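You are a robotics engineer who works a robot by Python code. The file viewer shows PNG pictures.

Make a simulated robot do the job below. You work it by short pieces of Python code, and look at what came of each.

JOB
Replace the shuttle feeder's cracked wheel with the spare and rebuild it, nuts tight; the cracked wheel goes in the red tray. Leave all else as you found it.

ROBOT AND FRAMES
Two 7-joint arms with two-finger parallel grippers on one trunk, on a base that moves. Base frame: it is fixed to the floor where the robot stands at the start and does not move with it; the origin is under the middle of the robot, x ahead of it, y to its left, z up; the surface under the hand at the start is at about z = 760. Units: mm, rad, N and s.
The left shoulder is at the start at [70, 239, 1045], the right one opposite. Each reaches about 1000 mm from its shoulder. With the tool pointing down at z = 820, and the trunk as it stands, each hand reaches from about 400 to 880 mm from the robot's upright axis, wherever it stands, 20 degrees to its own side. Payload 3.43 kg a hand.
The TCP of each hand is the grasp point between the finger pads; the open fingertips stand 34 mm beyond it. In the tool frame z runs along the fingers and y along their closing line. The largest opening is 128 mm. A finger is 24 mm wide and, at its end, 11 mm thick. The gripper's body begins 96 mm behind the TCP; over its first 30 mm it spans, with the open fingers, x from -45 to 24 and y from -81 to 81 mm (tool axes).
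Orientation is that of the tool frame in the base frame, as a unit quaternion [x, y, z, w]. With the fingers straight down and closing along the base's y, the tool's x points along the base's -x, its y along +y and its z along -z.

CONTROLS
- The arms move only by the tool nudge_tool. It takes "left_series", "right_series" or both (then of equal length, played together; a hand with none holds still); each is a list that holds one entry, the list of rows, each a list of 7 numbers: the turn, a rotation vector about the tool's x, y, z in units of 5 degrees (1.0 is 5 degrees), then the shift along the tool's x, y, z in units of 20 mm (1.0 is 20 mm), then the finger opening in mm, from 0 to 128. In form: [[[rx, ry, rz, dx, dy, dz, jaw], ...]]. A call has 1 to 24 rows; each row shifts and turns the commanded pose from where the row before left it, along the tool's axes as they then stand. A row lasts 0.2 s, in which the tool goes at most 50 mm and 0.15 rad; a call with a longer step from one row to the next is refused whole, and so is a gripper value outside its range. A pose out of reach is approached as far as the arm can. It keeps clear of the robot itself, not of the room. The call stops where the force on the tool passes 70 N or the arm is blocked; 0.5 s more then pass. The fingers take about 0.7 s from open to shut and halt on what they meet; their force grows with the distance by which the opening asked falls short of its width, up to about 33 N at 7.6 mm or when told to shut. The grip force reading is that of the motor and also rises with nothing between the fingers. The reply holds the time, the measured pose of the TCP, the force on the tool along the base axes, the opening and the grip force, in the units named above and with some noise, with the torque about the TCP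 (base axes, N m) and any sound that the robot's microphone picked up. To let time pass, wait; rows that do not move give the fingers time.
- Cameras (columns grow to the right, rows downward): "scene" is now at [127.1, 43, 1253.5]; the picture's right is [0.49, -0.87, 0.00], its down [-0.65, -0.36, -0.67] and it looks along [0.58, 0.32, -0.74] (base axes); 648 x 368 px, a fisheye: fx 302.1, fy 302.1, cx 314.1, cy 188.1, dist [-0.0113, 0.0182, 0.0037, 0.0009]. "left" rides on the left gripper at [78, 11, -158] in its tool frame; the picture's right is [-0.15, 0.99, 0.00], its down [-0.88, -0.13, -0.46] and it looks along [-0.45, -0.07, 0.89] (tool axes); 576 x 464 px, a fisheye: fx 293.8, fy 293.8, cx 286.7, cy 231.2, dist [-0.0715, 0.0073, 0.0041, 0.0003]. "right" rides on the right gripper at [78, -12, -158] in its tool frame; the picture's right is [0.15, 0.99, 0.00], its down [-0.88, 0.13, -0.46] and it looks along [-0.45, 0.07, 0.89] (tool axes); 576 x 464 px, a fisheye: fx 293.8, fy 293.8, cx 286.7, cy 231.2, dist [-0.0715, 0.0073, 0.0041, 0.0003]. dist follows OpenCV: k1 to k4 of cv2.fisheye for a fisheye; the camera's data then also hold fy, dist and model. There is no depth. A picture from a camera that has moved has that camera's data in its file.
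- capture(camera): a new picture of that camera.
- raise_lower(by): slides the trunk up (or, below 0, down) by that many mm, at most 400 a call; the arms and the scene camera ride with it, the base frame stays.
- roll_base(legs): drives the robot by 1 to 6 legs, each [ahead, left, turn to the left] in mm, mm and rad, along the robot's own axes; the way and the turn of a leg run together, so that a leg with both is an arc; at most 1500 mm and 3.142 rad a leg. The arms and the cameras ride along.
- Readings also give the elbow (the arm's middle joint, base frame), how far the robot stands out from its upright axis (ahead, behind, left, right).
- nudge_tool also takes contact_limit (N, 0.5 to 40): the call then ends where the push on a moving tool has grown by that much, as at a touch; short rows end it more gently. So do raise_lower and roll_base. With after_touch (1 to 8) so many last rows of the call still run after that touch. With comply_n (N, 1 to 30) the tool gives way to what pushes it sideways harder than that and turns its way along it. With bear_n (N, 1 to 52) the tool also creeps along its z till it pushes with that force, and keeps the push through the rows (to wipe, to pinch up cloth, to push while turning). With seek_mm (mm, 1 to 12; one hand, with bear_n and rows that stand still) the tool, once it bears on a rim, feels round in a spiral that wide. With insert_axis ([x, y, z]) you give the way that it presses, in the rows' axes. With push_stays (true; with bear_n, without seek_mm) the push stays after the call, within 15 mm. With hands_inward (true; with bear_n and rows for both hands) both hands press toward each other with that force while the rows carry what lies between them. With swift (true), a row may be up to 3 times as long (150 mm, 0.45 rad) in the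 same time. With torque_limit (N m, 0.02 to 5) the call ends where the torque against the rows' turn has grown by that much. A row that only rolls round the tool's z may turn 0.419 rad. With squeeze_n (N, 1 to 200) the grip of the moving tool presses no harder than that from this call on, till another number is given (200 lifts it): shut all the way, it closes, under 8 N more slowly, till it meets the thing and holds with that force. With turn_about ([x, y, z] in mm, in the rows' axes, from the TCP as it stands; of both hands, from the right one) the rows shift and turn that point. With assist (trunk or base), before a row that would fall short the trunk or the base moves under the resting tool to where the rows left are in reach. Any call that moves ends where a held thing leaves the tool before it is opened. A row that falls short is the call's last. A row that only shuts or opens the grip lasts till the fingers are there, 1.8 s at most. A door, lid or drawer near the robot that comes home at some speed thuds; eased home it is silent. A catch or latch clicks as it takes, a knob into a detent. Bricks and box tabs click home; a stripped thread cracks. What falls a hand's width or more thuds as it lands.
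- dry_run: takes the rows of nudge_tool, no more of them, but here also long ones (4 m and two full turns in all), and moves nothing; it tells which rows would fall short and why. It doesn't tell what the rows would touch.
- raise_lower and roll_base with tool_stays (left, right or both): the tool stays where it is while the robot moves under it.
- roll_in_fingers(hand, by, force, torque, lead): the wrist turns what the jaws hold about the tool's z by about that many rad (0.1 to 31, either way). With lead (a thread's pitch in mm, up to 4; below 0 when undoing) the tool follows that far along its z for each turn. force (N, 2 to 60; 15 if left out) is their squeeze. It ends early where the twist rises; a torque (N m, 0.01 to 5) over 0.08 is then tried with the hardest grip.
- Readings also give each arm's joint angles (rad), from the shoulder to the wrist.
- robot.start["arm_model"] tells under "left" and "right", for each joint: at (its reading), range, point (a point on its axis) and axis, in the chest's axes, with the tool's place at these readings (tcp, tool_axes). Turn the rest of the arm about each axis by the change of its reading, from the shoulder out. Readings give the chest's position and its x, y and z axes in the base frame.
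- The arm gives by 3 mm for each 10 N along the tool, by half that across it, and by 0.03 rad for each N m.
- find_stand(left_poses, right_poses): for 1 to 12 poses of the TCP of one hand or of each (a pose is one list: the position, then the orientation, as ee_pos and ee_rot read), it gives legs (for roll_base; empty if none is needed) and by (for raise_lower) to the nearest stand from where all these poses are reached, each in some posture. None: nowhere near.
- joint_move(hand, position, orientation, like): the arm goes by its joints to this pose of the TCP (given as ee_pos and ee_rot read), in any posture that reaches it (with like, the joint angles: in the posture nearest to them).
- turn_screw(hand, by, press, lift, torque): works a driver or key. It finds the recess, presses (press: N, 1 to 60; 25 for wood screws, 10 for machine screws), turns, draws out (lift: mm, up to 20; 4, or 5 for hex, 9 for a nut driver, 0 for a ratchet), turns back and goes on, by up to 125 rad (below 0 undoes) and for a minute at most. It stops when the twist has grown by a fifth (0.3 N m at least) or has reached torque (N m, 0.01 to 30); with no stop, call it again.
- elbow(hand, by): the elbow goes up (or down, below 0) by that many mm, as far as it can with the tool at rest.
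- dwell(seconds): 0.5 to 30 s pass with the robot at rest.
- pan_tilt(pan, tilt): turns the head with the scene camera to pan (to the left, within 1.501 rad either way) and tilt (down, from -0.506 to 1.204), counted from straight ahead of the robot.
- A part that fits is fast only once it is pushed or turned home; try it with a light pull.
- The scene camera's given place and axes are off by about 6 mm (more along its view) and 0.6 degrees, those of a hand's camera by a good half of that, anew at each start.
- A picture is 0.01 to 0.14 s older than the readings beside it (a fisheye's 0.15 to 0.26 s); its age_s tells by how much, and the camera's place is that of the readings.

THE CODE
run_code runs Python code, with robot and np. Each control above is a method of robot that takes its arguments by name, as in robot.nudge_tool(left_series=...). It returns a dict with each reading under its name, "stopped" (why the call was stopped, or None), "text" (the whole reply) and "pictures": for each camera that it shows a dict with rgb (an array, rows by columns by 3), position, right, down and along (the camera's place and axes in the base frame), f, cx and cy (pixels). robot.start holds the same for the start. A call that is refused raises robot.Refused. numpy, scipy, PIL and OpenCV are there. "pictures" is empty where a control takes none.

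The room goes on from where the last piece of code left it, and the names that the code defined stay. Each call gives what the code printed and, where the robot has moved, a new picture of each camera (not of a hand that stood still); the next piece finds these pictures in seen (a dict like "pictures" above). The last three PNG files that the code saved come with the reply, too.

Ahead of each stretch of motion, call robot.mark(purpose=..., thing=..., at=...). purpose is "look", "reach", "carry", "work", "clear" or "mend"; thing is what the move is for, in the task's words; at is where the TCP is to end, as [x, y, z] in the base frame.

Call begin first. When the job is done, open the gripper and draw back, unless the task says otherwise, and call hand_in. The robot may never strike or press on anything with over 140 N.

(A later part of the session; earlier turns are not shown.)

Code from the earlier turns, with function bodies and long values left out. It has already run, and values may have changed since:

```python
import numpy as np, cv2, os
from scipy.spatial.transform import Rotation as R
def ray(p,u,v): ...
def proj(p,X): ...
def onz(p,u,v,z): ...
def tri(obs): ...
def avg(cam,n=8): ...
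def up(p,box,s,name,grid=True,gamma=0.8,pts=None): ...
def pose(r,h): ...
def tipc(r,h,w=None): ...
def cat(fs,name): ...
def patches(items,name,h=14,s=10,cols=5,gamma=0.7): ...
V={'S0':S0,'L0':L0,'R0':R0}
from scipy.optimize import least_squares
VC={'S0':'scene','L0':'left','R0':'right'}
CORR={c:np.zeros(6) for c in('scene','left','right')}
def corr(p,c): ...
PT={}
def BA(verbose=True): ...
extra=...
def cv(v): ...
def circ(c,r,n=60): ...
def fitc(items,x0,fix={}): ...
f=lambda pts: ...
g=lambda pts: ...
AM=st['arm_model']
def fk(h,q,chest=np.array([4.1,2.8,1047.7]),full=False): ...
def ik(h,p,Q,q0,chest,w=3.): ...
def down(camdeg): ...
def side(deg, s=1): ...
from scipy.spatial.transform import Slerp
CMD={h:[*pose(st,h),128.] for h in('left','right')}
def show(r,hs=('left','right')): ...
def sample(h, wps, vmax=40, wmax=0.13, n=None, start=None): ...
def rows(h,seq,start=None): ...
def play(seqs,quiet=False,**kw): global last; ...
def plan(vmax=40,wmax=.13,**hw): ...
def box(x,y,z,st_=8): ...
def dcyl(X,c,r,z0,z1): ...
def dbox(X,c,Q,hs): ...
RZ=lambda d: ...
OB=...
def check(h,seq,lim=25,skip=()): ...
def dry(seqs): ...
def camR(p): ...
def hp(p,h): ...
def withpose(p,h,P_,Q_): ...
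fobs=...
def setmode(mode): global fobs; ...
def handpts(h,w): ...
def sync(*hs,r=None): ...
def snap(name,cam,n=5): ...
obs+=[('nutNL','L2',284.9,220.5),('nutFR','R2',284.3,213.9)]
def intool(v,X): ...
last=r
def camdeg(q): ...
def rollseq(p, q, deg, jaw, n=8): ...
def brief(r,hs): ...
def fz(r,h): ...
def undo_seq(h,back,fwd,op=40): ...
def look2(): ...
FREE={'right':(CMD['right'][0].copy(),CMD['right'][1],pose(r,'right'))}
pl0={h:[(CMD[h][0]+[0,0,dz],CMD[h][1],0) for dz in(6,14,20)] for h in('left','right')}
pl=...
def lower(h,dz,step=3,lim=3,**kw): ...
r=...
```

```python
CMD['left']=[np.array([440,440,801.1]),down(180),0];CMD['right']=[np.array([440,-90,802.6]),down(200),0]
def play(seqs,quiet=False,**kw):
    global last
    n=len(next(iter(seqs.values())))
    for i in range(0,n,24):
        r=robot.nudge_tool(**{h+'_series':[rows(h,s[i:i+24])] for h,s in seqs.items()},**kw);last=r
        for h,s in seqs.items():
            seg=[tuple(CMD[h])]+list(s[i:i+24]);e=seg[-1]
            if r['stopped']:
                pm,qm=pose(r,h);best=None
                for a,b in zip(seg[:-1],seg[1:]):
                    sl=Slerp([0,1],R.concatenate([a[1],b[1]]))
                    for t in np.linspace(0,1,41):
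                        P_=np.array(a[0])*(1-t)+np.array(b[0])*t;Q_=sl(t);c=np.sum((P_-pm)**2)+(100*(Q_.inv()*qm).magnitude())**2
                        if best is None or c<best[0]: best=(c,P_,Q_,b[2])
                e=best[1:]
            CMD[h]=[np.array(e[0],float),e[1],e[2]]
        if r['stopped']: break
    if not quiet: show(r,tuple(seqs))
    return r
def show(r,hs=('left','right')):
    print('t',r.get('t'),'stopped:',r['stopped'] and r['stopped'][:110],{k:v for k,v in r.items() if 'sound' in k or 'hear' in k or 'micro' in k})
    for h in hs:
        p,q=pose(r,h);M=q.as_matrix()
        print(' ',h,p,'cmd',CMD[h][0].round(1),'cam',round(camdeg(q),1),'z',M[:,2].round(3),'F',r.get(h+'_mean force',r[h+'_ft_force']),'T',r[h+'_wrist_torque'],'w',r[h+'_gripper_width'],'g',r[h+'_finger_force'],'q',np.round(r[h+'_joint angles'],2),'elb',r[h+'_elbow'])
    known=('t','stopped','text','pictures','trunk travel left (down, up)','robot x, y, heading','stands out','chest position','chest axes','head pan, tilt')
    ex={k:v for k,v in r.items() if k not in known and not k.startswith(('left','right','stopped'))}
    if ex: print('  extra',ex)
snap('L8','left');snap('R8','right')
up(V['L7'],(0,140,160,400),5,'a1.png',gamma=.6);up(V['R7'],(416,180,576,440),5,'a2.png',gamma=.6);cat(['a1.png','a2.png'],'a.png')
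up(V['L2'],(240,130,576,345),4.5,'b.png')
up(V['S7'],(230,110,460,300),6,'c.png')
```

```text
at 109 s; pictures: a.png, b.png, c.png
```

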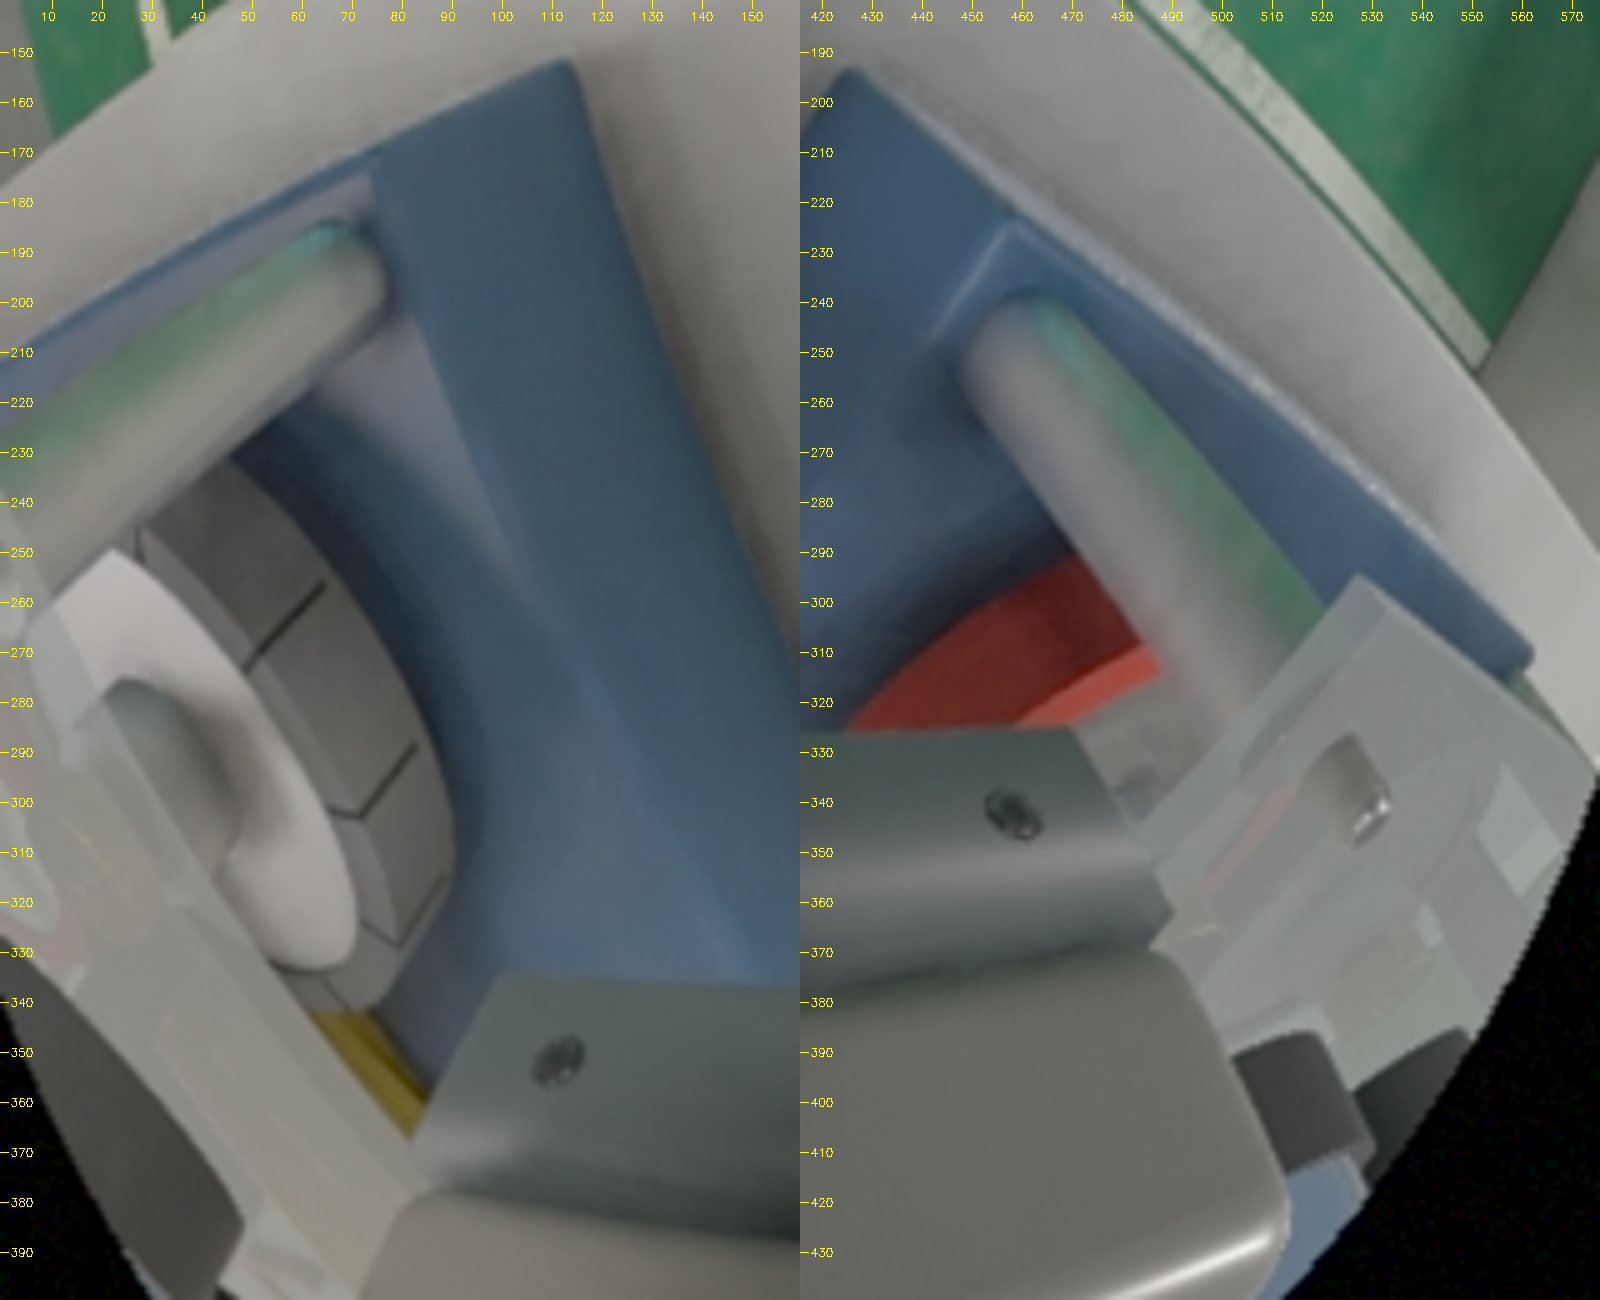

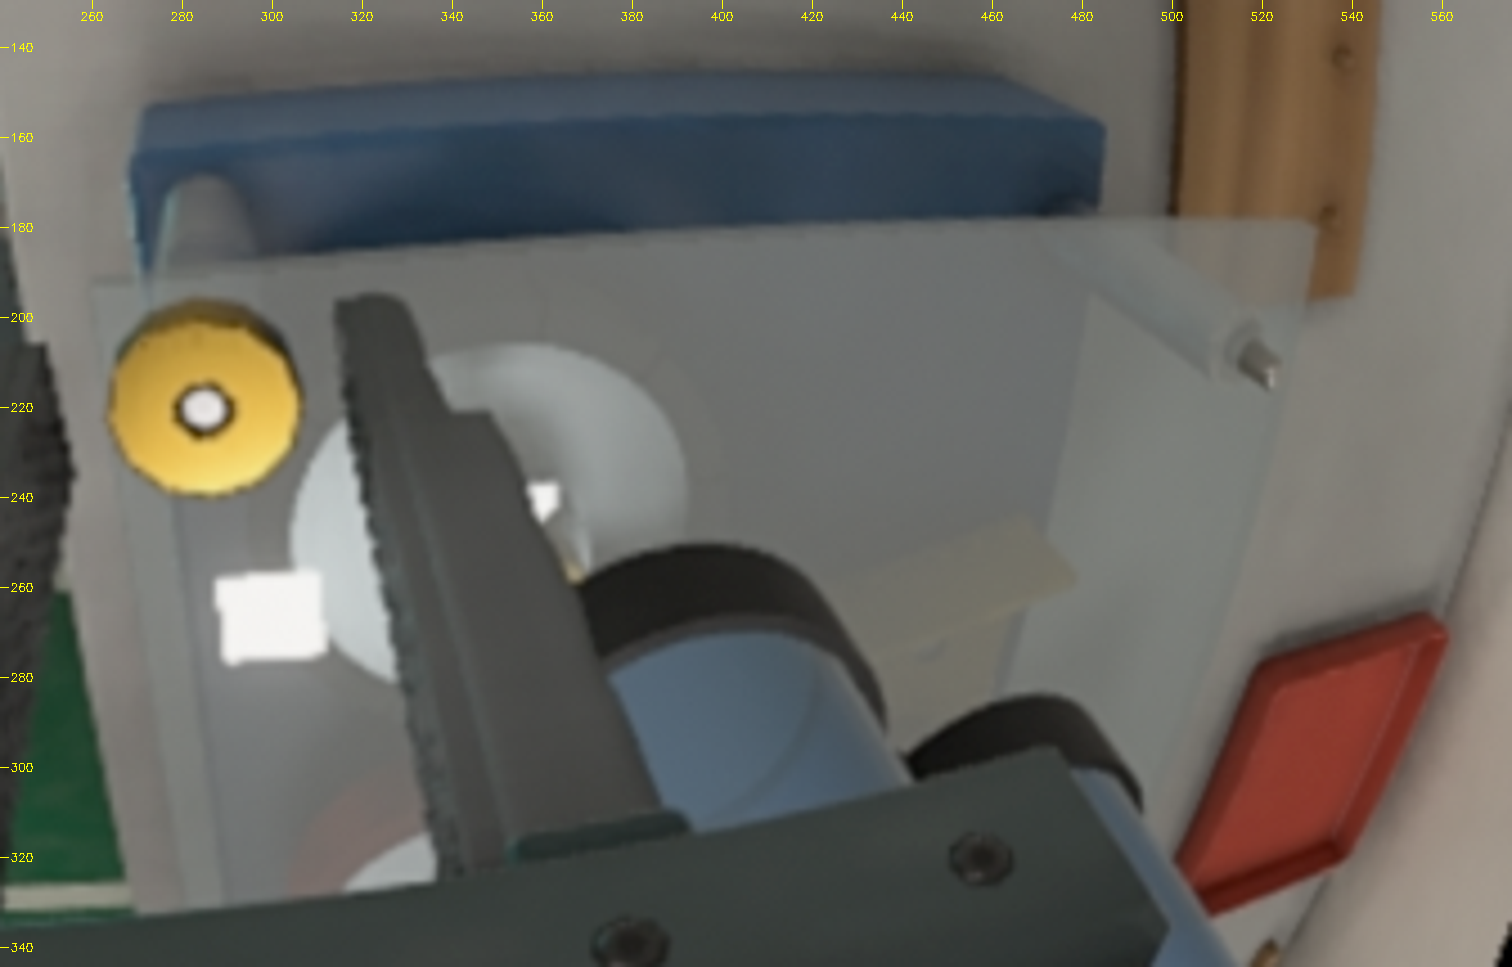

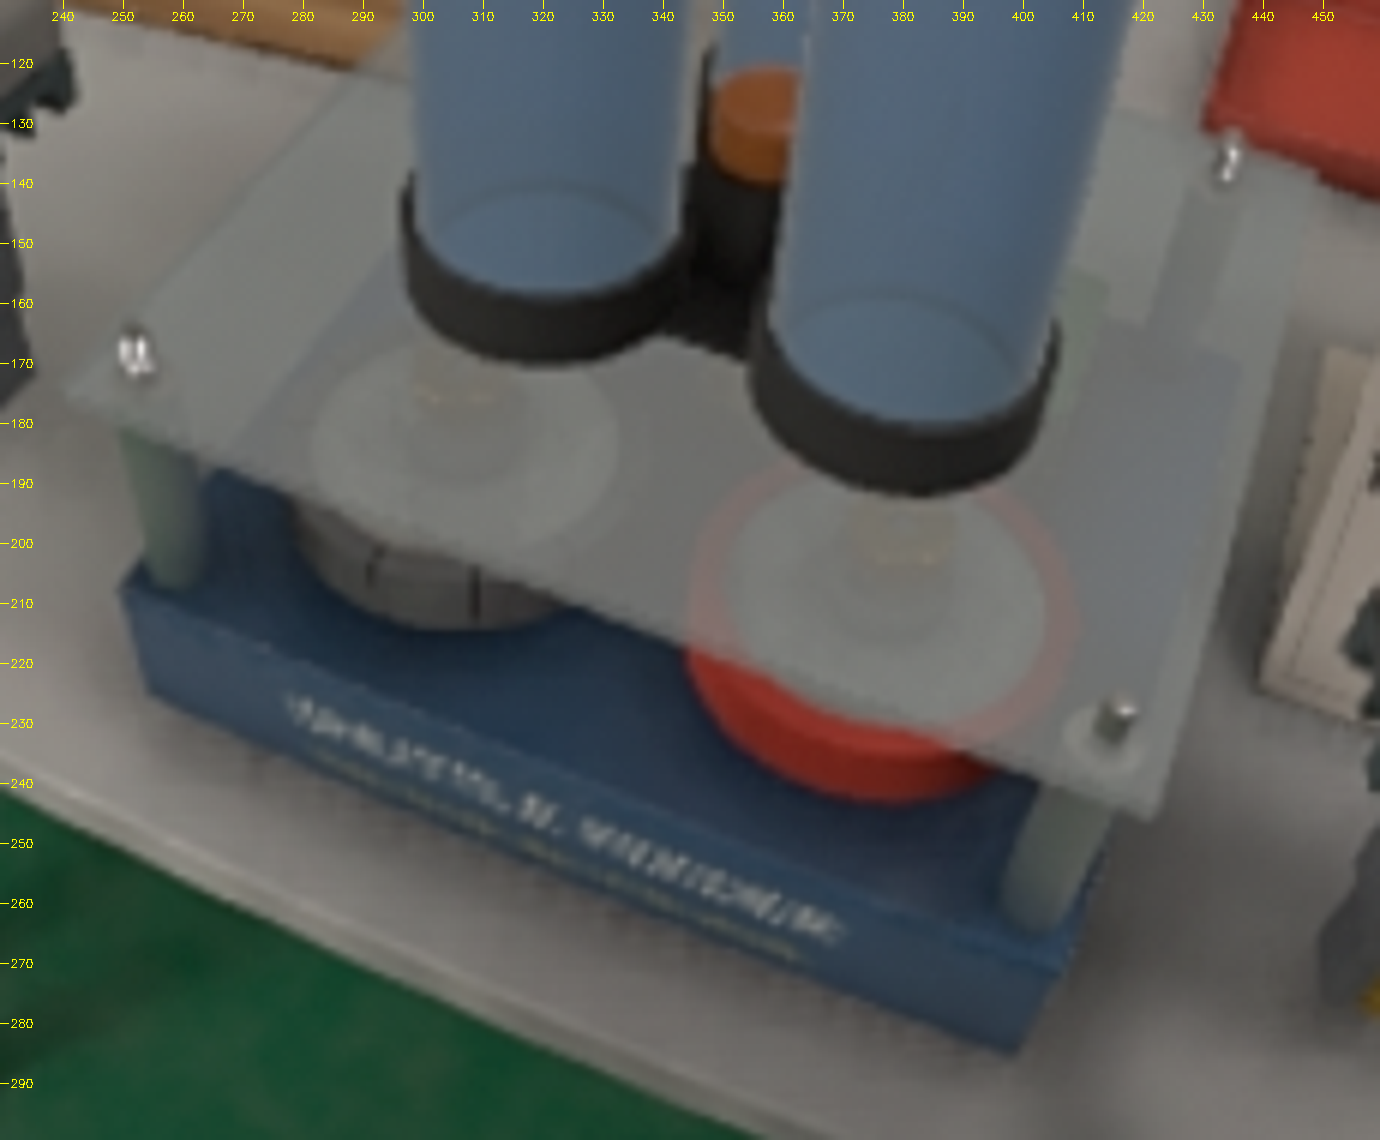

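```python
new=[('studNR','R7',530,343.5),('studNR','S7',416,227.3),('dNRb','R7',527.3,294.5),('dNRb','S7',421.5,246.3),('dNRt','R7',531,299),('dNRt','S7',422.5,244),
('dNLt','L2',260,193),('dNLt','S7',240.5,174.5),('dFLt','L2',532,180),('dFLt','R0',502.5,189.8),('studFL','L2',521.5,213),
('baseNLb','L7',113.5,151),('baseNLb','L2',272,153),('baseNLt','L7',74,172),('baseNLt','L2',268.5,164.5),
('baseNRb','R7',425.5,193),('baseNRb','S7',398.7,285),('baseNRt','R7',458,223),('baseNRt','S7',406,271),
('spare','R7',83.5,150),('spare','R8',69.5,156.5),('spare','R2',54,162),('wnut','L0',134.3,217.5),('wnut','L1',294,259),('dFRt','R3',242,182),('dFRt','R2',257.5,239.5),('dFRt','S7',449.5,138),('tabNL','L7',522.5,56),('nutNL','S7',251.7,165),('nutFR','S7',435,132.5)]
patches([(f'{a} {b}',V[b],u,v) for a,b,u,v in new],'a.png',h=12,s=10,cols=6,gamma=.6)
up(V['R7'],(40,65,175,220),7,'b.png',gamma=.6)
up(V['L0'],(105,165,190,250),10,'c1.png',gamma=.9);up(V['L1'],(245,200,330,285),10,'c2.png',gamma=.9);cat(['c1.png','c2.png'],'c.png')
```

```text
at 109 s; pictures: a.png, b.png, c.png
```

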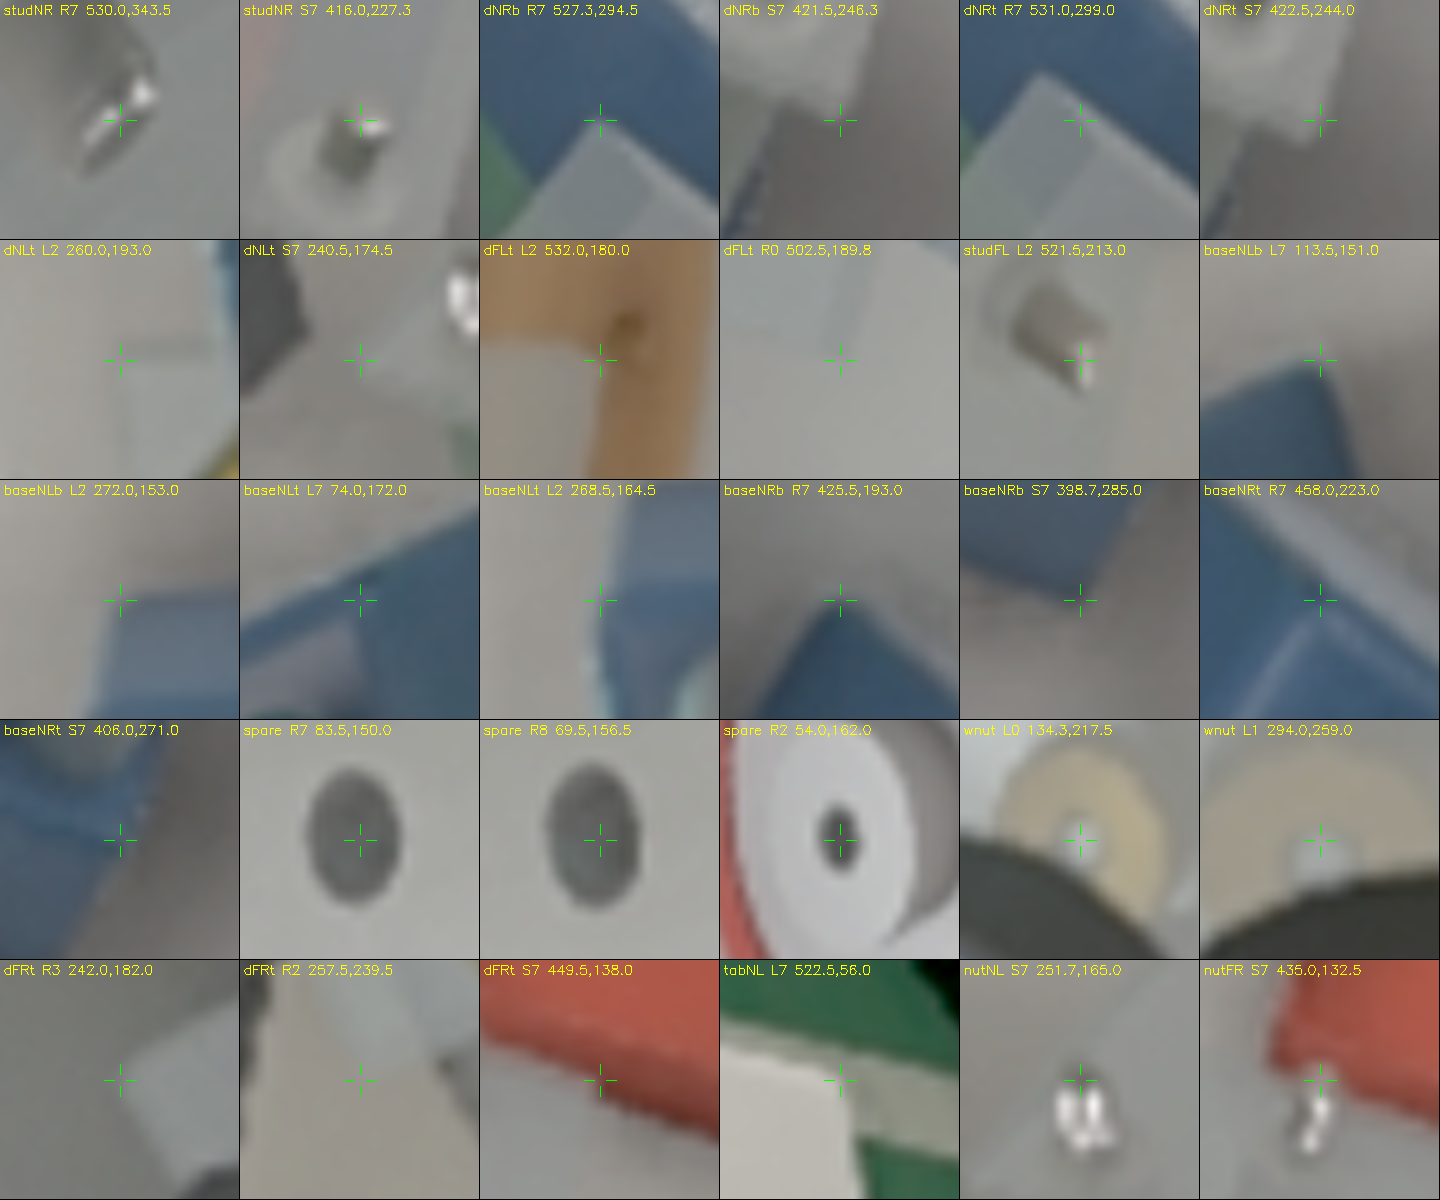

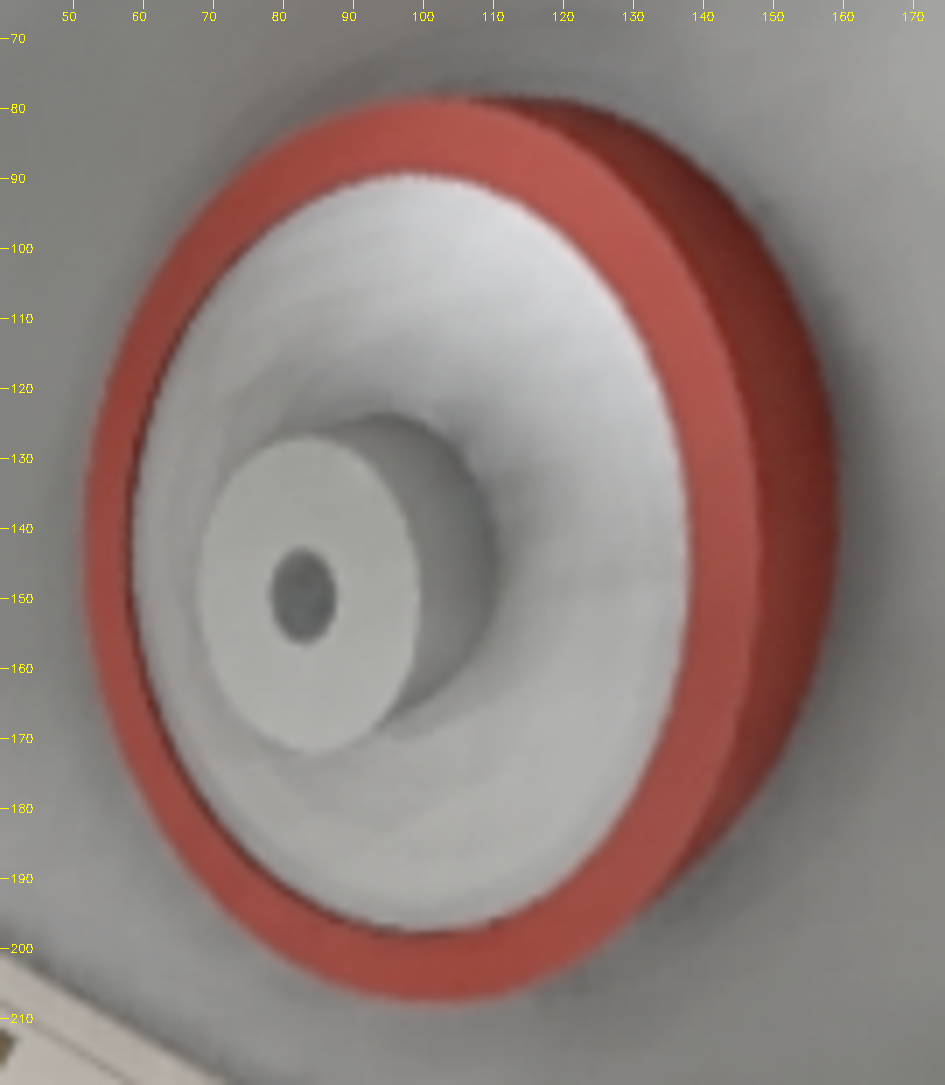

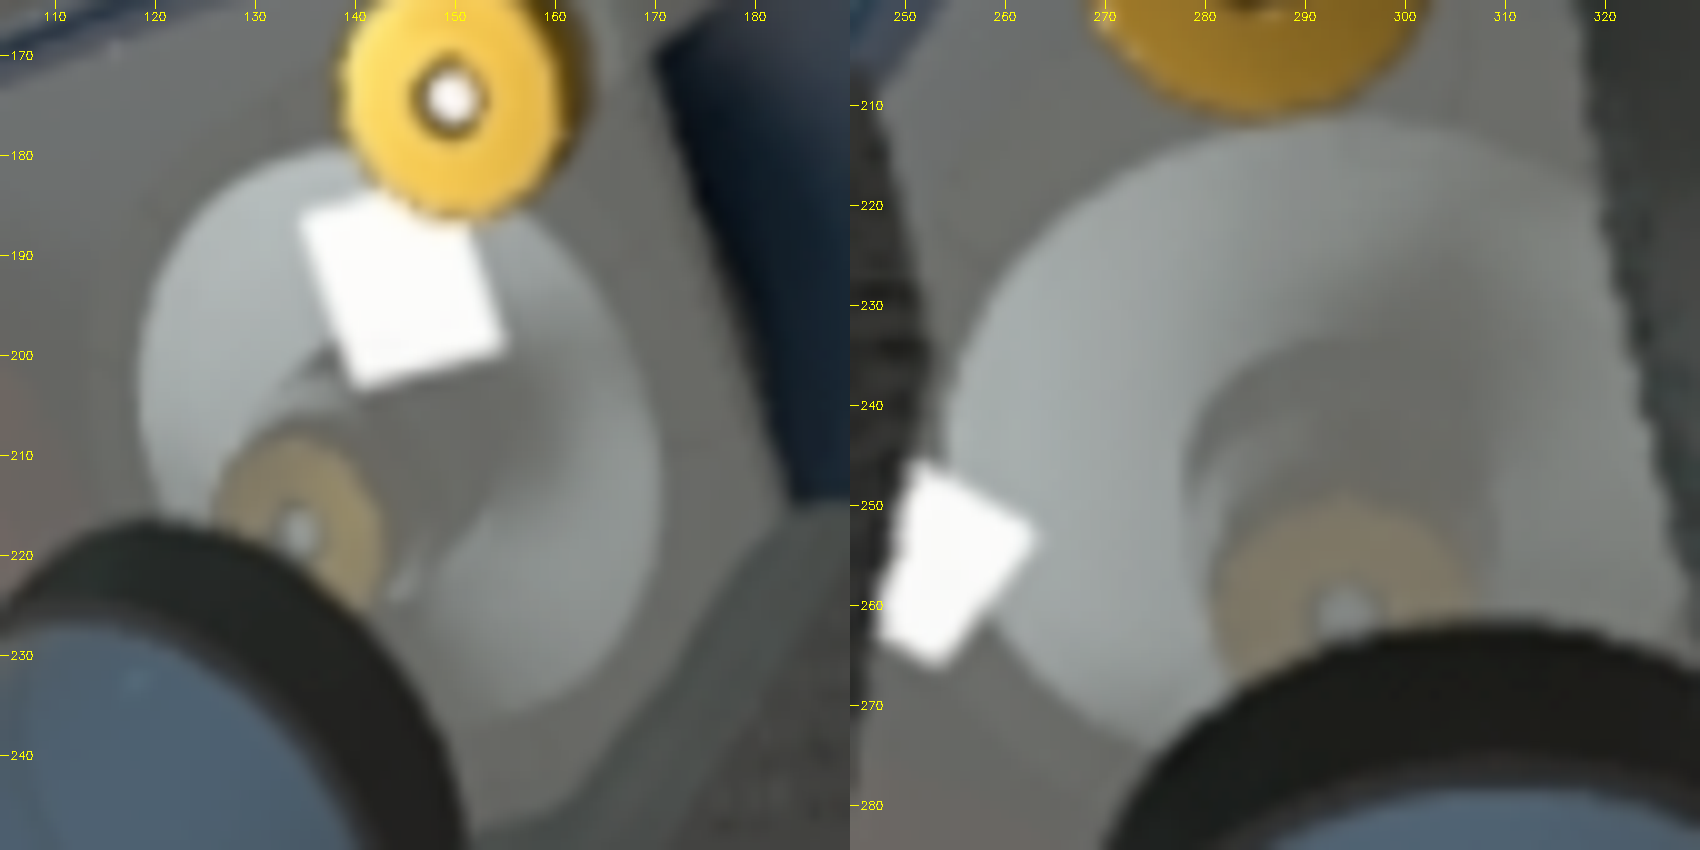

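```python
obs+=[('studNR','R7',529.8,344),('studNR','S7',416.3,227.3),('dNRb','R7',527.3,294.3),('dNRb','S7',421.5,246.1),('dNRt','R7',532,300),('dNRt','S7',422.3,244),
('dNLt','L2',260,193),('dNLt','S7',240.5,174.5),('dFLt','L2',532,180),('dFLt','R0',502.3,189.5),('studFL','L2',521.7,212.7),
('baseNLb','L7',113.7,151),('baseNLb','L2',271.5,152.8),('baseNLt','L7',74,172),('baseNLt','L2',268.3,164.3),
('baseNRb','R7',425.5,193),('baseNRb','S7',398.7,285),('baseNRt','R7',458,223),('baseNRt','S7',406,271),
('spare','R7',82.9,149.7),('spare','R8',68.9,156.1),('spare','R2',53.9,161.8),('wnut','L0',134.3,217.8),('wnut','L1',294.3,260.8),('dFRt','R3',242,181.5),('dFRt','R2',257.5,239.5),('dFRt','S7',449.5,138),('tabNL','L7',522.5,55.5)]
DV={}
def BA(verbose=True,only=None):
    names=sorted({o[0] for o in obs});views=sorted({o[1] for o in obs});cams=['scene','left','right']
    X0=[PT[n] if n in PT else tri([(corr(V[v],CORR[VC[v]]),u,w) for m,v,u,w in obs if m==n])[0] for n in names]
    x0=np.concatenate([CORR[c] for c in cams]+[[0,0]]+X0+[DV.get(v,np.zeros(6)) for v in views]);nx=20+3*len(names)
    byv={v:[i for i,o in enumerate(obs) if o[1]==v] for v in views};uv=np.array([o[2:] for o in obs],float);ni=np.array([names.index(o[0]) for o in obs])
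    def res(x):
        C={c:x[6*i:6*i+6] for i,c in enumerate(cams)};dz,dw=x[18:20]
        XA=x[20:nx].reshape(-1,3);X=dict(zip(names,XA));D=x[nx:].reshape(-1,6)
        e=np.zeros_like(uv)
        for j,v in enumerate(views): e[byv[v]]=proj(corr(V[v],C[VC[v]]+D[j]),XA[ni[byv[v]]])-uv[byv[v]]
        r=[e.ravel()/0.5];Q={v:corr(V[v],C[VC[v]]) for v in {o[0] for o in fobs}}
        for v,(p,q),w_,xx,s,u,w in fobs: r.append((proj(Q[v],p+q.apply([xx,s*(w_/2+dw),34+dz]))-[u,w])/(0.6 if VC[v]!='scene' else 1.2))
        for c in cams:
            k=1 if c=='scene' else .6
            r.append(C[c][:3]/(k*np.array([4,4,7])));r.append(C[c][3:]/(k*0.008))
        r.append([dz/1.5,dw/1.]);r.append((D/np.array([.5,.5,.5,.0015,.0015,.0015])).ravel())
        for f in extra: r.append(np.atleast_1d(f(X)))
        return np.concatenate(r)
    s=least_squares(res,x0,loss='soft_l1',f_scale=2,x_scale='jac',max_nfev=15);x=s.x
    for i,c in enumerate(cams): CORR[c]=x[6*i:6*i+6]
    PT.update(dict(zip(names,x[20:nx].reshape(-1,3))));DV.update(dict(zip(views,x[nx:].reshape(-1,6))));r=res(x)
    if verbose:
        print({c:(CORR[c][:3].round(1).tolist(),np.degrees(CORR[c][3:]).round(2).tolist()) for c in cams},x[18:20].round(2))
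        sd=np.sqrt(np.diag(np.linalg.inv(s.jac.T@s.jac)))[20:nx].reshape(-1,3)
        for j,n in enumerate(names):
            if only is None or n in only: print(n,PT[n].round(1),'sd',sd[j].round(1),'maxres',max(np.abs(r[2*i:2*i+2]*.5).max() for i,o in enumerate(obs) if o[0]==n).round(1))
extra+=[lambda X:(X['baseNRb'][2]-X['baseNLb'][2])/.7,lambda X:[(X[k][2]-X['dNRt'][2])/.7 for k in('dNLt','dFLt','dFRt')],lambda X:(X['baseNRt'][2]-X['baseNLt'][2])/.7]
BA()
def cw(v): return corr(V[v],CORR[VC[v]]+DV.get(v,0))
f=lambda pts:[(40+x/7-.5,65+y/7-.5) for x,y in pts]
sp=PT['spare']
print('hub',fitc([(cw('R7'),f([(198,590),(300,435),(420,600),(315,752),(228,480),(390,490),(390,720),(230,700)]))],[*sp,17],{2:sp[2]}))
print('hole',fitc([(cw('R7'),f([(271,595),(303,548),(337,597),(304,644)]))],[*sp,4],{2:sp[2]}))
print('tyre top',fitc([(cw('R7'),f([(82,550),(430,94),(762,550),(440,1002),(200,205),(640,220),(660,880),(190,870)]))],[*sp[:2],780,48],{0:sp[0],1:sp[1]}))
print('disc',fitc([(cw('R7'),f([(131,550),(415,172),(690,550),(430,932)]))],[*sp[:2],780,40],{0:sp[0],1:sp[1]}))
f2=lambda pts:[(240+x/4.5-.5,130+y/4.5-.5) for x,y in pts]
print('ring bottom',fitc([(cw('L2'),f2([(590,575),(700,542),(800,570),(850,640)])),(cw('S7'),[(230+x/6-.5,110+y/6-.5) for x,y in[(410,290),(470,350),(550,368),(640,350)]])],[470,214,915,40]))
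```

```text
{'scene': ([4.2, 0.3, 0.5], [0.0, 0.04, 0.58]), 'left': ([1.0, -7.1, 0.5], [0.08, -0.03, 0.26]), 'right': ([3.2, -2.9, 2.0], [0.01, 0.12, 0.09])} [-1.55  0.75]
bFL [797.8 626.  766.5] sd [2.4 2.3 2.6] maxres 0.5
bNL [679.3 614.  766.6] sd [1.8 1.6 2.6] maxres 0.3
baseNLb [366.1 306.1 765. ] sd [0.6 0.7 1.8] maxres 0.8
baseNLt [366.6 306.5 823.1] sd [0.5 0.6 1.7] maxres 0.5
baseNRb [377.6   9.9 765.4] sd [0.7 0.8 1.8] maxres 0.4
baseNRt [377.4   9.9 822.6] sd [0.6 0.9 1.7] maxres 0.4
dFLt [624.2 316.9 909.2] sd [0.9 0.7 1.6] maxres 0.8
dFRt [635.8  17.1 909. ] sd [0.6 0.5 1.7] maxres 0.3
dNLt [365.4 307.2 908.8] sd [0.5 0.6 1.7] maxres 0.3
dNRb [375.7   7.9 904.3] sd [0.6 0.9 1.6] maxres 0.0
dNRt [375.7   8.1 908.9] sd [0.6 0.9 1.6] maxres 0.3
nutFR [617.3  47.1 924.6] sd [0.6 0.4 1.8] maxres 0.3
nutNL [382.3 292.  924.8] sd [0.4 0.6 1.7] maxres 0.3
peg1 [772.1 586.1 768.9] sd [2.2 1.8 2.7] maxres 0.5
spare [ 461.8 -251.7  796.6] sd [0.9 1.  2. ] maxres 0.3
standFL [736.7 -15.9 760.5] sd [1.9 1.1 3.3] maxres 0.3
studFL [607.8 286.8 919.3] sd [0.8 0.6 1.6] maxres 0.4
studNR [391.6  24.8 919.3] sd [0.6 0.8 1.6] maxres 0.4
tabNL [310.  691.6 763.7] sd [0.9 1.7 2. ] maxres 0.7
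wnut [441.6 228.  890.4] sd [2.1 3.1 5.5] maxres 0.0
hub (array([ 461.9, -251.7,  796.6,   18.3]), np.float64(0.6))
hole (array([ 461.8, -251.7,  796.6,    5.4]), np.float64(0.1))
tyre top (array([ 461.8, -251.7,  783. ,   54.8]), np.float64(1.0))
disc (array([ 461.8, -251.7,  781.5,   45.9]), np.float64(0.4))
ring bottom (array([469. , 212.3, 911.5,  41.5]), np.float64(0.5))
at 109 s; pictures: none, as the robot has not moved
```

```python
DC=np.array([500.3,162.3,906.8])
def ikz(h,p,Q,q0,chest,ez):
    rg=np.array(AM[h]['range'])
    def res(q):
        t,Rt,pts,_=fk(h,q,chest,True)
        return np.concatenate([t-p,300*(R.from_matrix(Rt)*Q.inv()).as_rotvec(),[0.2*(pts[3][2]-ez)]])
    s=least_squares(res,np.clip(q0,rg[:,0]+1e-3,rg[:,1]-1e-3),bounds=(rg[:,0],rg[:,1]))
    return s.x,np.linalg.norm(s.fun[:6]),np.minimum(s.x-rg[:,0],rg[:,1]-s.x).min()
ch=np.array(last['chest position']);print(ch)
def gp(c,deg,d): a=np.radians(deg);return np.array(c)-d*np.array([np.cos(a),np.sin(a),0])
for s_,seed in((-1,[0.9,1.1,-0.7,1.8,2.6,-1.3,1.5]),(1,[1.05,1.34,-1.33,1.82,-0.05,1.06,-0.26])):
  for nm,c,deg,d_ in(('g88',DC,-88,128),('g100',DC,-100,112),('g110',DC,-110,100),('pre100',DC,-100,210),('aside60',(600,500,950),-60,112),('aside45',(600,500,950),-45,112),('aside80',(600,480,950),-80,112)):
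    for ez in(850,920,1000):
        q,e,mg=ikz('left',gp(c,deg,d_),side(deg,s_),np.array(seed),ch,ez)
        print(s_,nm,ez,q.round(2),'err',e.round(1),'mg',mg.round(2),fk('left',q,ch,True)[2][3].round())
```

```text
[   3.4    1.7 1046.3]
-1 g88 850 [ 0.31  1.07 -0.24  1.82  2.62 -1.2   0.23] err 0.0 mg 0.25 [165. 611. 850.]
-1 g88 920 [ 0.5   1.24 -0.62  1.82  2.85 -1.1  -0.01] err 0.0 mg 0.01 [169. 638. 920.]
-1 g88 1000 [ 0.54  1.26 -0.67  1.83  2.86 -1.1  -0.02] err 3.8 mg 0.0 [170. 641. 929.]
-1 g100 850 [ 0.6   0.97 -0.48  1.63  2.63 -1.42  0.22] err 0.0 mg 0.23 [237. 584. 850.]
-1 g100 920 [ 0.85  1.12 -0.93  1.63  2.85 -1.33 -0.01] err 0.0 mg 0.01 [241. 613. 920.]
-1 g100 1000 [ 0.88  1.13 -0.98  1.64  2.86 -1.32 -0.02] err 3.7 mg 0.0 [241. 615. 927.]
-1 g110 850 [ 0.76  0.86 -0.6   1.48  2.62 -1.61  0.22] err 0.0 mg 0.24 [290. 553. 850.]
-1 g110 920 [ 1.    1.   -1.07  1.48  2.85 -1.51 -0.01] err 0.0 mg 0.01 [294. 584. 920.]
-1 g110 1000 [ 1.04  1.01 -1.12  1.49  2.86 -1.5  -0.03] err 3.5 mg 0.0 [295. 586. 928.]
-1 pre100 850 [ 0.61  0.95 -0.34  1.36  2.6  -1.72  0.23] err 0.0 mg 0.27 [245. 580. 850.]
-1 pre100 920 [ 0.84  1.12 -0.84  1.36  2.84 -1.62 -0.01] err 0.0 mg 0.02 [240. 613. 920.]
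-1 pre100 1000 [ 0.88  1.13 -0.91  1.36  2.86 -1.61 -0.03] err 3.3 mg 0.0 [241. 616. 930.]
-1 aside60 850 [ 0.31  1.02  0.38  1.19  2.34 -1.61  0.37] err 0.0 mg 0.4 [165. 610. 850.]
-1 aside60 920 [ 0.19  1.25  0.07  1.19  2.73 -1.44  0.13] err 0.0 mg 0.13 [127. 646. 920.]
-1 aside60 1000 [ 0.19  1.33 -0.07  1.19  2.86 -1.4   0.04] err 2.2 mg 0.0 [122. 655. 949.]
-1 aside45 850 [-0.21  1.06  0.63  1.58  2.44 -1.12  0.39] err 0.0 mg 0.43 [ 55. 622. 850.]
-1 aside45 920 [-0.5   1.22  0.65  1.58  2.76 -0.99  0.14] err 0.0 mg 0.1 [ 31. 649. 920.]
-1 aside45 1000 [-0.63  1.28  0.7   1.58  2.86 -0.96  0.06] err 2.9 mg 0.0 [ 28. 655. 945.]
-1 aside80 850 [ 0.9   1.01 -0.22  0.67  2.4  -2.01  0.16] err 9.9 mg 0.0 [274. 597. 923.]
-1 aside80 920 [ 0.99  1.04 -0.48  0.6   2.55 -2.01  0.08] err 4.3 mg 0.0 [277. 602. 944.]
-1 aside80 1000 [ 1.19  1.09 -1.03  0.52  2.86 -2.   -0.06] err 1.0 mg 0.0 [283. 606. 976.]
1 g88 850 [ 0.31  1.07 -0.24  1.82 -0.53  1.2   0.23] err 0.0 mg 0.69 [165. 611. 850.]
1 g88 920 [ 0.5   1.24 -0.62  1.82 -0.29  1.11 -0.01] err 0.0 mg 0.69 [169. 638. 920.]
1 g88 1000 [ 1.19  1.35 -1.5   1.82 -0.    1.07 -0.3 ] err 0.0 mg 0.69 [ 187.  650. 1000.]
1 g100 850 [ 0.6   0.97 -0.48  1.63 -0.51  1.42  0.22] err 0.0 mg 0.58 [237. 584. 850.]
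1 g100 920 [ 0.85  1.12 -0.93  1.63 -0.29  1.33 -0.01] err 0.0 mg 0.68 [241. 613. 920.]
1 g100 1000 [ 1.35  1.18 -1.65  1.63 -0.02  1.29 -0.28] err 0.0 mg 0.72 [ 258.  623. 1000.]
1 g110 850 [ 0.76  0.86 -0.6   1.48 -0.52  1.61  0.22] err 0.0 mg 0.4 [290. 553. 850.]
1 g110 920 [ 1.    1.   -1.07  1.48 -0.29  1.51 -0.01] err 0.0 mg 0.5 [294. 584. 920.]
1 g110 1000 [ 1.4   1.04 -1.7   1.48 -0.03  1.47 -0.28] err 0.0 mg 0.54 [ 311.  592. 1000.]
1 pre100 850 [ 0.61  0.94 -0.34  1.36 -0.55  1.72  0.23] err 0.0 mg 0.28 [245. 580. 850.]
1 pre100 920 [ 0.84  1.12 -0.84  1.36 -0.3   1.62 -0.01] err 0.0 mg 0.39 [240. 613. 920.]
1 pre100 1000 [ 1.34  1.19 -1.63  1.36 -0.02  1.57 -0.28] err 0.0 mg 0.43 [ 254.  625. 1000.]
1 aside60 850 [ 0.32  1.02  0.38  1.19 -0.8   1.61  0.37] err 0.0 mg 0.4 [165. 610. 850.]
1 aside60 920 [ 0.19  1.25  0.07  1.19 -0.41  1.44  0.13] err 0.0 mg 0.57 [127. 646. 920.]
1 aside60 1000 [ 0.45  1.47 -0.58  1.19 -0.01  1.38 -0.15] err 0.0 mg 0.63 [ 121.  663. 1000.]
1 aside45 850 [ 2.93  2.08 -2.51  1.58 -0.71  1.12  0.39] err 0.0 mg 0.04 [ 55. 622. 850.]
1 aside45 920 [ 2.64  1.92 -2.49  1.58 -0.38  0.99  0.14] err 0.0 mg 0.07 [ 31. 649. 920.]
1 aside45 1000 [ 2.07  1.76 -2.21  1.58  0.01  0.94 -0.17] err 0.0 mg 0.36 [  30.  664. 1000.]
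1 aside80 850 [ 0.9   1.01 -0.22  0.67 -0.74  2.01  0.16] err 9.9 mg 0.0 [274. 597. 923.]
1 aside80 920 [ 0.99  1.04 -0.48  0.6  -0.59  2.01  0.08] err 4.3 mg 0.0 [277. 602. 944.]
1 aside80 1000 [ 1.36  1.12 -1.54  0.53  0.02  1.98 -0.17] err 0.0 mg 0.02 [ 282.  610. 1000.]
at 109 s; pictures: none, as the robot has not moved
```

```python
OB['table']=lambda X:X[:,2]-761
OB['deck']=lambda X:dbox(X,DC,RZ(2.05),np.array([130,150,2.3]))
OB['base']=lambda X:dbox(X,np.array([500.3,162.3,792]),RZ(2.05),np.array([130,150,31]))
STUDS={'NL':(382.3,292,925),'FR':(617.3,47.1,925),'FL':(607.8,286.8,919.5),'NR':(391.6,24.8,919.5)}
for k,c in STUDS.items():
    OB['stud'+k]=lambda X,c=c:np.minimum(dcyl(X,c,4,820,c[2]),dcyl(X,c,10,820,904.5))
for i,c in enumerate([(469,212.3),(472.6,110.2),(559.3,164.4)]): OB['ring%d'%i]=lambda X,c=c:dcyl(X,c,41.5,910,932)
OB['wheel']=lambda X:np.minimum(dcyl(X,(441.6,228),55,838,863),dcyl(X,(441.6,228),18.5,838,891))
print('chute',[onz(cw('L2'),u,v,895).round() for u,v in[(477,258),(467,244),(420,274)]],[onz(cw('R0'),u,v,895).round() for u,v in[(340,125),(405,137)]])
GD=-105
q_now=np.array(last['left_joint angles'])
for p0 in[(440,450,860),(430,470,900)]:
  qa,e,mg=ik('left',np.array(p0,float),down(180),q_now,ch);
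  for deg,d_,dz in[(-105,240,0),(-95,270,15),(-80,290,30)]:
    pe=gp(DC,-105,d_)+[0,0,dz]
    qb,e,mg=ikz('left',pe,side(deg,1),np.array([1.3,1.2,-1.6,1.5,0,1.4,-.3]),ch,1020)
    seq=[];dev=0
    for t in np.linspace(0,1,25):
        t_,R_=fk('left',qa*(1-t)+qb*t,ch);seq.append((t_,R.from_matrix(R_),22))
        a=np.array(p0);u=(pe-a)/np.linalg.norm(pe-a);s_=np.clip((t_-a)@u,0,np.linalg.norm(pe-a));dev=max(dev,np.linalg.norm(t_-a-s_*u))
    print(p0,deg,pe.round(),qb.round(2),'dev',round(dev),[s[0].round().tolist() for s in seq[4::5]]);check('left',seq,40)
check('left',[(gp(DC,GD,d_),side(GD,1),22) for d_ in(200,160,130,108)],20)
```

```text
chute [array([579., 224., 895.]), array([559., 243., 895.]), array([509., 213., 895.])] [array([608., 127., 895.]), array([605., 188., 895.])]
(440, 450, 860) -105 [562. 394. 907.] [ 1.51  1.06 -1.91  1.1   0.07  1.8  -0.37] dev 234 [[608.0, 446.0, 870.0], [748.0, 450.0, 943.0], [772.0, 415.0, 1002.0], [694.0, 370.0, 980.0], [562.0, 394.0, 907.0]]
left 25 rows; near: {('fing', 'deck'): (21.4, 22)}
(440, 450, 860) -95 [570. 423. 922.] [ 1.49  1.16 -1.82  1.15  0.08  1.68 -0.31] dev 217 [[602.0, 453.0, 872.0], [738.0, 470.0, 947.0], [765.0, 451.0, 1012.0], [697.0, 411.0, 998.0], [570.0, 423.0, 922.0]]
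left 25 rows; near: {}
(440, 450, 860) -80 [575. 442. 937.] [ 1.42  1.31 -1.68  1.32  0.07  1.39 -0.26] dev 184 [[585.0, 459.0, 870.0], [710.0, 486.0, 940.0], [740.0, 481.0, 1007.0], [687.0, 448.0, 1007.0], [575.0, 442.0, 937.0]]
left 25 rows; near: {}
(430, 470, 900) -105 [562. 394. 907.] [ 1.51  1.06 -1.91  1.1   0.07  1.8  -0.37] dev 256 [[602.0, 470.0, 908.0], [749.0, 478.0, 978.0], [778.0, 438.0, 1031.0], [701.0, 379.0, 996.0], [562.0, 394.0, 907.0]]
left 25 rows; near: {('fing', 'deck'): (26.0, 22)}
(430, 470, 900) -95 [570. 423. 922.] [ 1.49  1.16 -1.82  1.15  0.08  1.68 -0.31] dev 237 [[595.0, 477.0, 909.0], [737.0, 498.0, 981.0], [768.0, 474.0, 1040.0], [702.0, 421.0, 1013.0], [570.0, 423.0, 922.0]]
left 25 rows; near: {}
(430, 470, 900) -80 [575. 442. 937.] [ 1.42  1.31 -1.68  1.32  0.07  1.39 -0.26] dev 202 [[578.0, 482.0, 906.0], [708.0, 512.0, 971.0], [742.0, 504.0, 1033.0], [691.0, 459.0, 1022.0], [575.0, 442.0, 937.0]]
left 25 rows; near: {}
left 4 rows; near: {('fing', 'deck'): (8.7, 1), ('fing', 'tube0'): (8.0, 3), ('fing', 'ring0'): (4.5, 3)}
at 109 s; pictures: none, as the robot has not moved
```

```python
PARK={'left':[CMD['left'][0].copy(),CMD['left'][1]],'right':[CMD['right'][0].copy(),CMD['right'][1]]}
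robot.mark(purpose='clear',thing='the two deck nuts',at=[440,450,860])
s0={h:[(CMD[h][0],CMD[h][1],44)] for h in('left','right')}
st_={h:[CMD[h][0],CMD[h][1],44] for h in s0}
wl=[((440,440,830),down(180),44),((445,448,862),down(180),30)];wr=[((440,-90,835),down(200),44),((445,-75,935),down(225),46)]
n=7
pl={'left':s0['left']+sample('left',wl,n=n,start=st_['left']),'right':s0['right']+sample('right',wr,n=n,start=st_['right'])}
for h in pl: check(h,pl[h])
r=play(pl)
pe=np.array([572,432,928.]);Qe=side(-86,1)
qb,e,mg=ikz('left',pe,Qe,np.array([1.3,1.2,-1.6,1.5,0,1.4,-.3]),ch,1020);print(qb.round(2),e,mg)
robot.mark(purpose='reach',thing='the deck, by its left edge',at=gp(DC,GD,107).round(1).tolist())
try:
    r=robot.joint_move(hand='left',position=pe.tolist(),orientation=Qe.as_quat().tolist(),like=qb.tolist());last=r
    CMD['left']=[pe,Qe,30];show(r);print(r['text'][:200])
except robot.Refused as e: print('refused',e)
```

```text
left 8 rows; near: {('fing', 'table'): (6.1, 0)}
right 8 rows; near: {('fing', 'table'): (7.6, 0)}
t 112.1 stopped: None {}
  left [445.2 447.5 862.7] cmd [445. 448. 862.] cam 179.9 z [-0.008 -0.008 -1.   ] F [0.7, -0.5, 0.6] T [0.01, 0.02, -0.01] w 30.0 g 0.1 q [ 1.9   1.38 -1.78  2.14  1.69 -1.64  0.75] elb [176.0, 656.1, 1072.6]
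  right [444.5 -76.  933.9] cmd [445. -75. 935.] cam 224.8 z [-0.001  0.002 -1.   ] F [0.1, -0.8, -0.5] T [-0.01, 0.0, 0.02] w 45.9 g 0.0 q [ 1.78  0.49 -1.44  2.17 -1.29  1.66 -2.22] elb [453.3, -415.2, 1130.9]
[ 1.46  1.25 -1.75  1.26  0.08  1.5  -0.28] 1.6693987619124858e-13 0.5066007722675552
t 117.8 stopped: None {}
  left [572.1 432.1 928. ] cmd [572. 432. 928.] cam 4.1 z [ 0.071 -0.997  0.001] F [-0.3, 0.3, -0.4] T [-0.02, 0.01, 0.0] w 30.0 g 0.0 q [ 1.42  1.26 -1.69  1.28  0.06  1.49 -0.27] elb [223.6, 637.4, 1014.8]
  right [444.6 -76.  933.8] cmd [445. -75. 935.] cam 224.8 z [-0.001  0.002 -1.   ] F [0.2, 0.1, 0.0] T [-0.06, 0.0, -0.03] w 45.9 g 0.1 q [ 1.78  0.49 -1.44  2.17 -1.29  1.65 -2.22] elb [454.2, -416.3, 1127.2]
t: 117.8
left_ee_pos: [572.1, 432.1, 928.0]
left_ee_rot: [0.706, 0.026, 0.024, 0.707]
left_ft_force: [-0.3, 0.3, -0.4]
left_wrist_torque: [-0.02, 0.01, 0.0]
left_gripper_width: 30.0
left_finger_force:
at 118 s; pictures: scene, right, left
```

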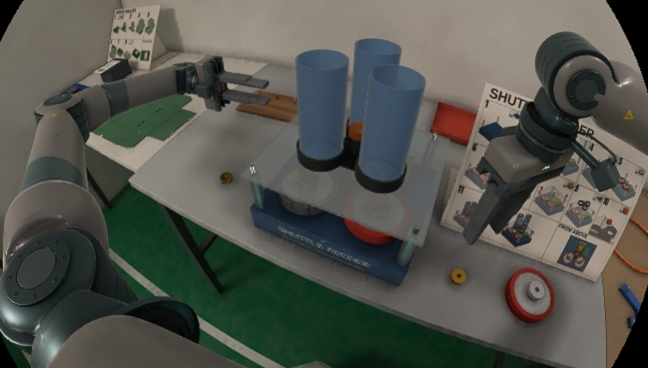

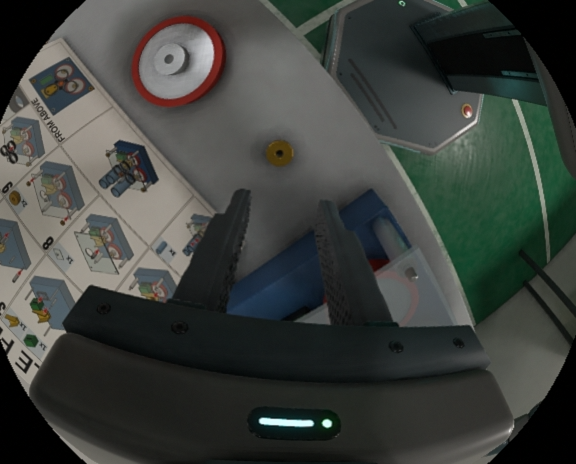

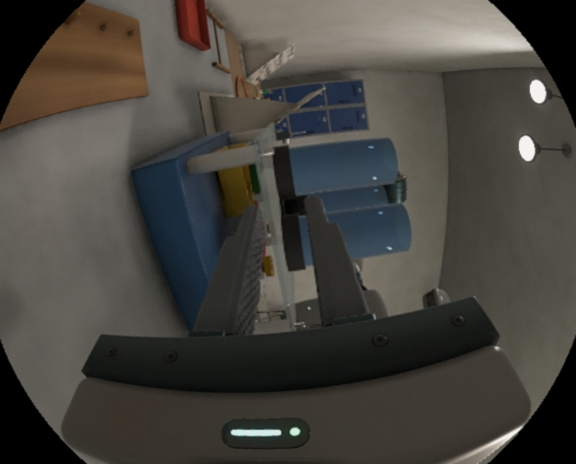

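```python
snap('L9','left');snap('R9','right');snap('S9','scene')
def deckpts(z,n=14):
    c=[np.array(x) for x in[(365.4,307.2),(375.7,8.1),(635.8,17.1),(624.2,316.9)]]
    return np.array([[*(c[i]*(1-t)+c[(i+1)%4]*t),z] for i in range(4) for t in np.linspace(0,1,n,endpoint=False)])
up(cv('L9'),(200,110,340,345),5,'a1.png',gamma=.7,pts=np.vstack([deckpts(909),deckpts(904.5)]+[np.array(c) for c in STUDS.values()]))
pl=plan(vmax=25,wmax=.08,left=[(gp(DC,GD,208),side(GD,1),22)])
check('left',pl['left'])
r=play(pl)
snap('L10','left')
up(cv('L10'),(200,110,340,345),5,'a2.png',gamma=.7,pts=np.vstack([deckpts(909),deckpts(904.5)]+[np.array(c) for c in STUDS.values()]))
cat(['a1.png','a2.png'],'a.png')
```

```text
left 7 rows; near: {('fing', 'deck'): (15.5, 6)}
t 119.6 stopped: None {}
  left [555.1 362.6 906.2] cmd [554.1 363.2 906.8] cam 345.4 z [-0.253 -0.968  0.006] F [0.0, -0.2, -0.2] T [0.01, 0.0, -0.01] w 23.4 g 0.0 q [ 1.39  1.1  -1.68  1.26 -0.02  1.67 -0.29] elb [287.2, 609.9, 1001.6]
at 120 s; pictures: scene, left, a.png
```

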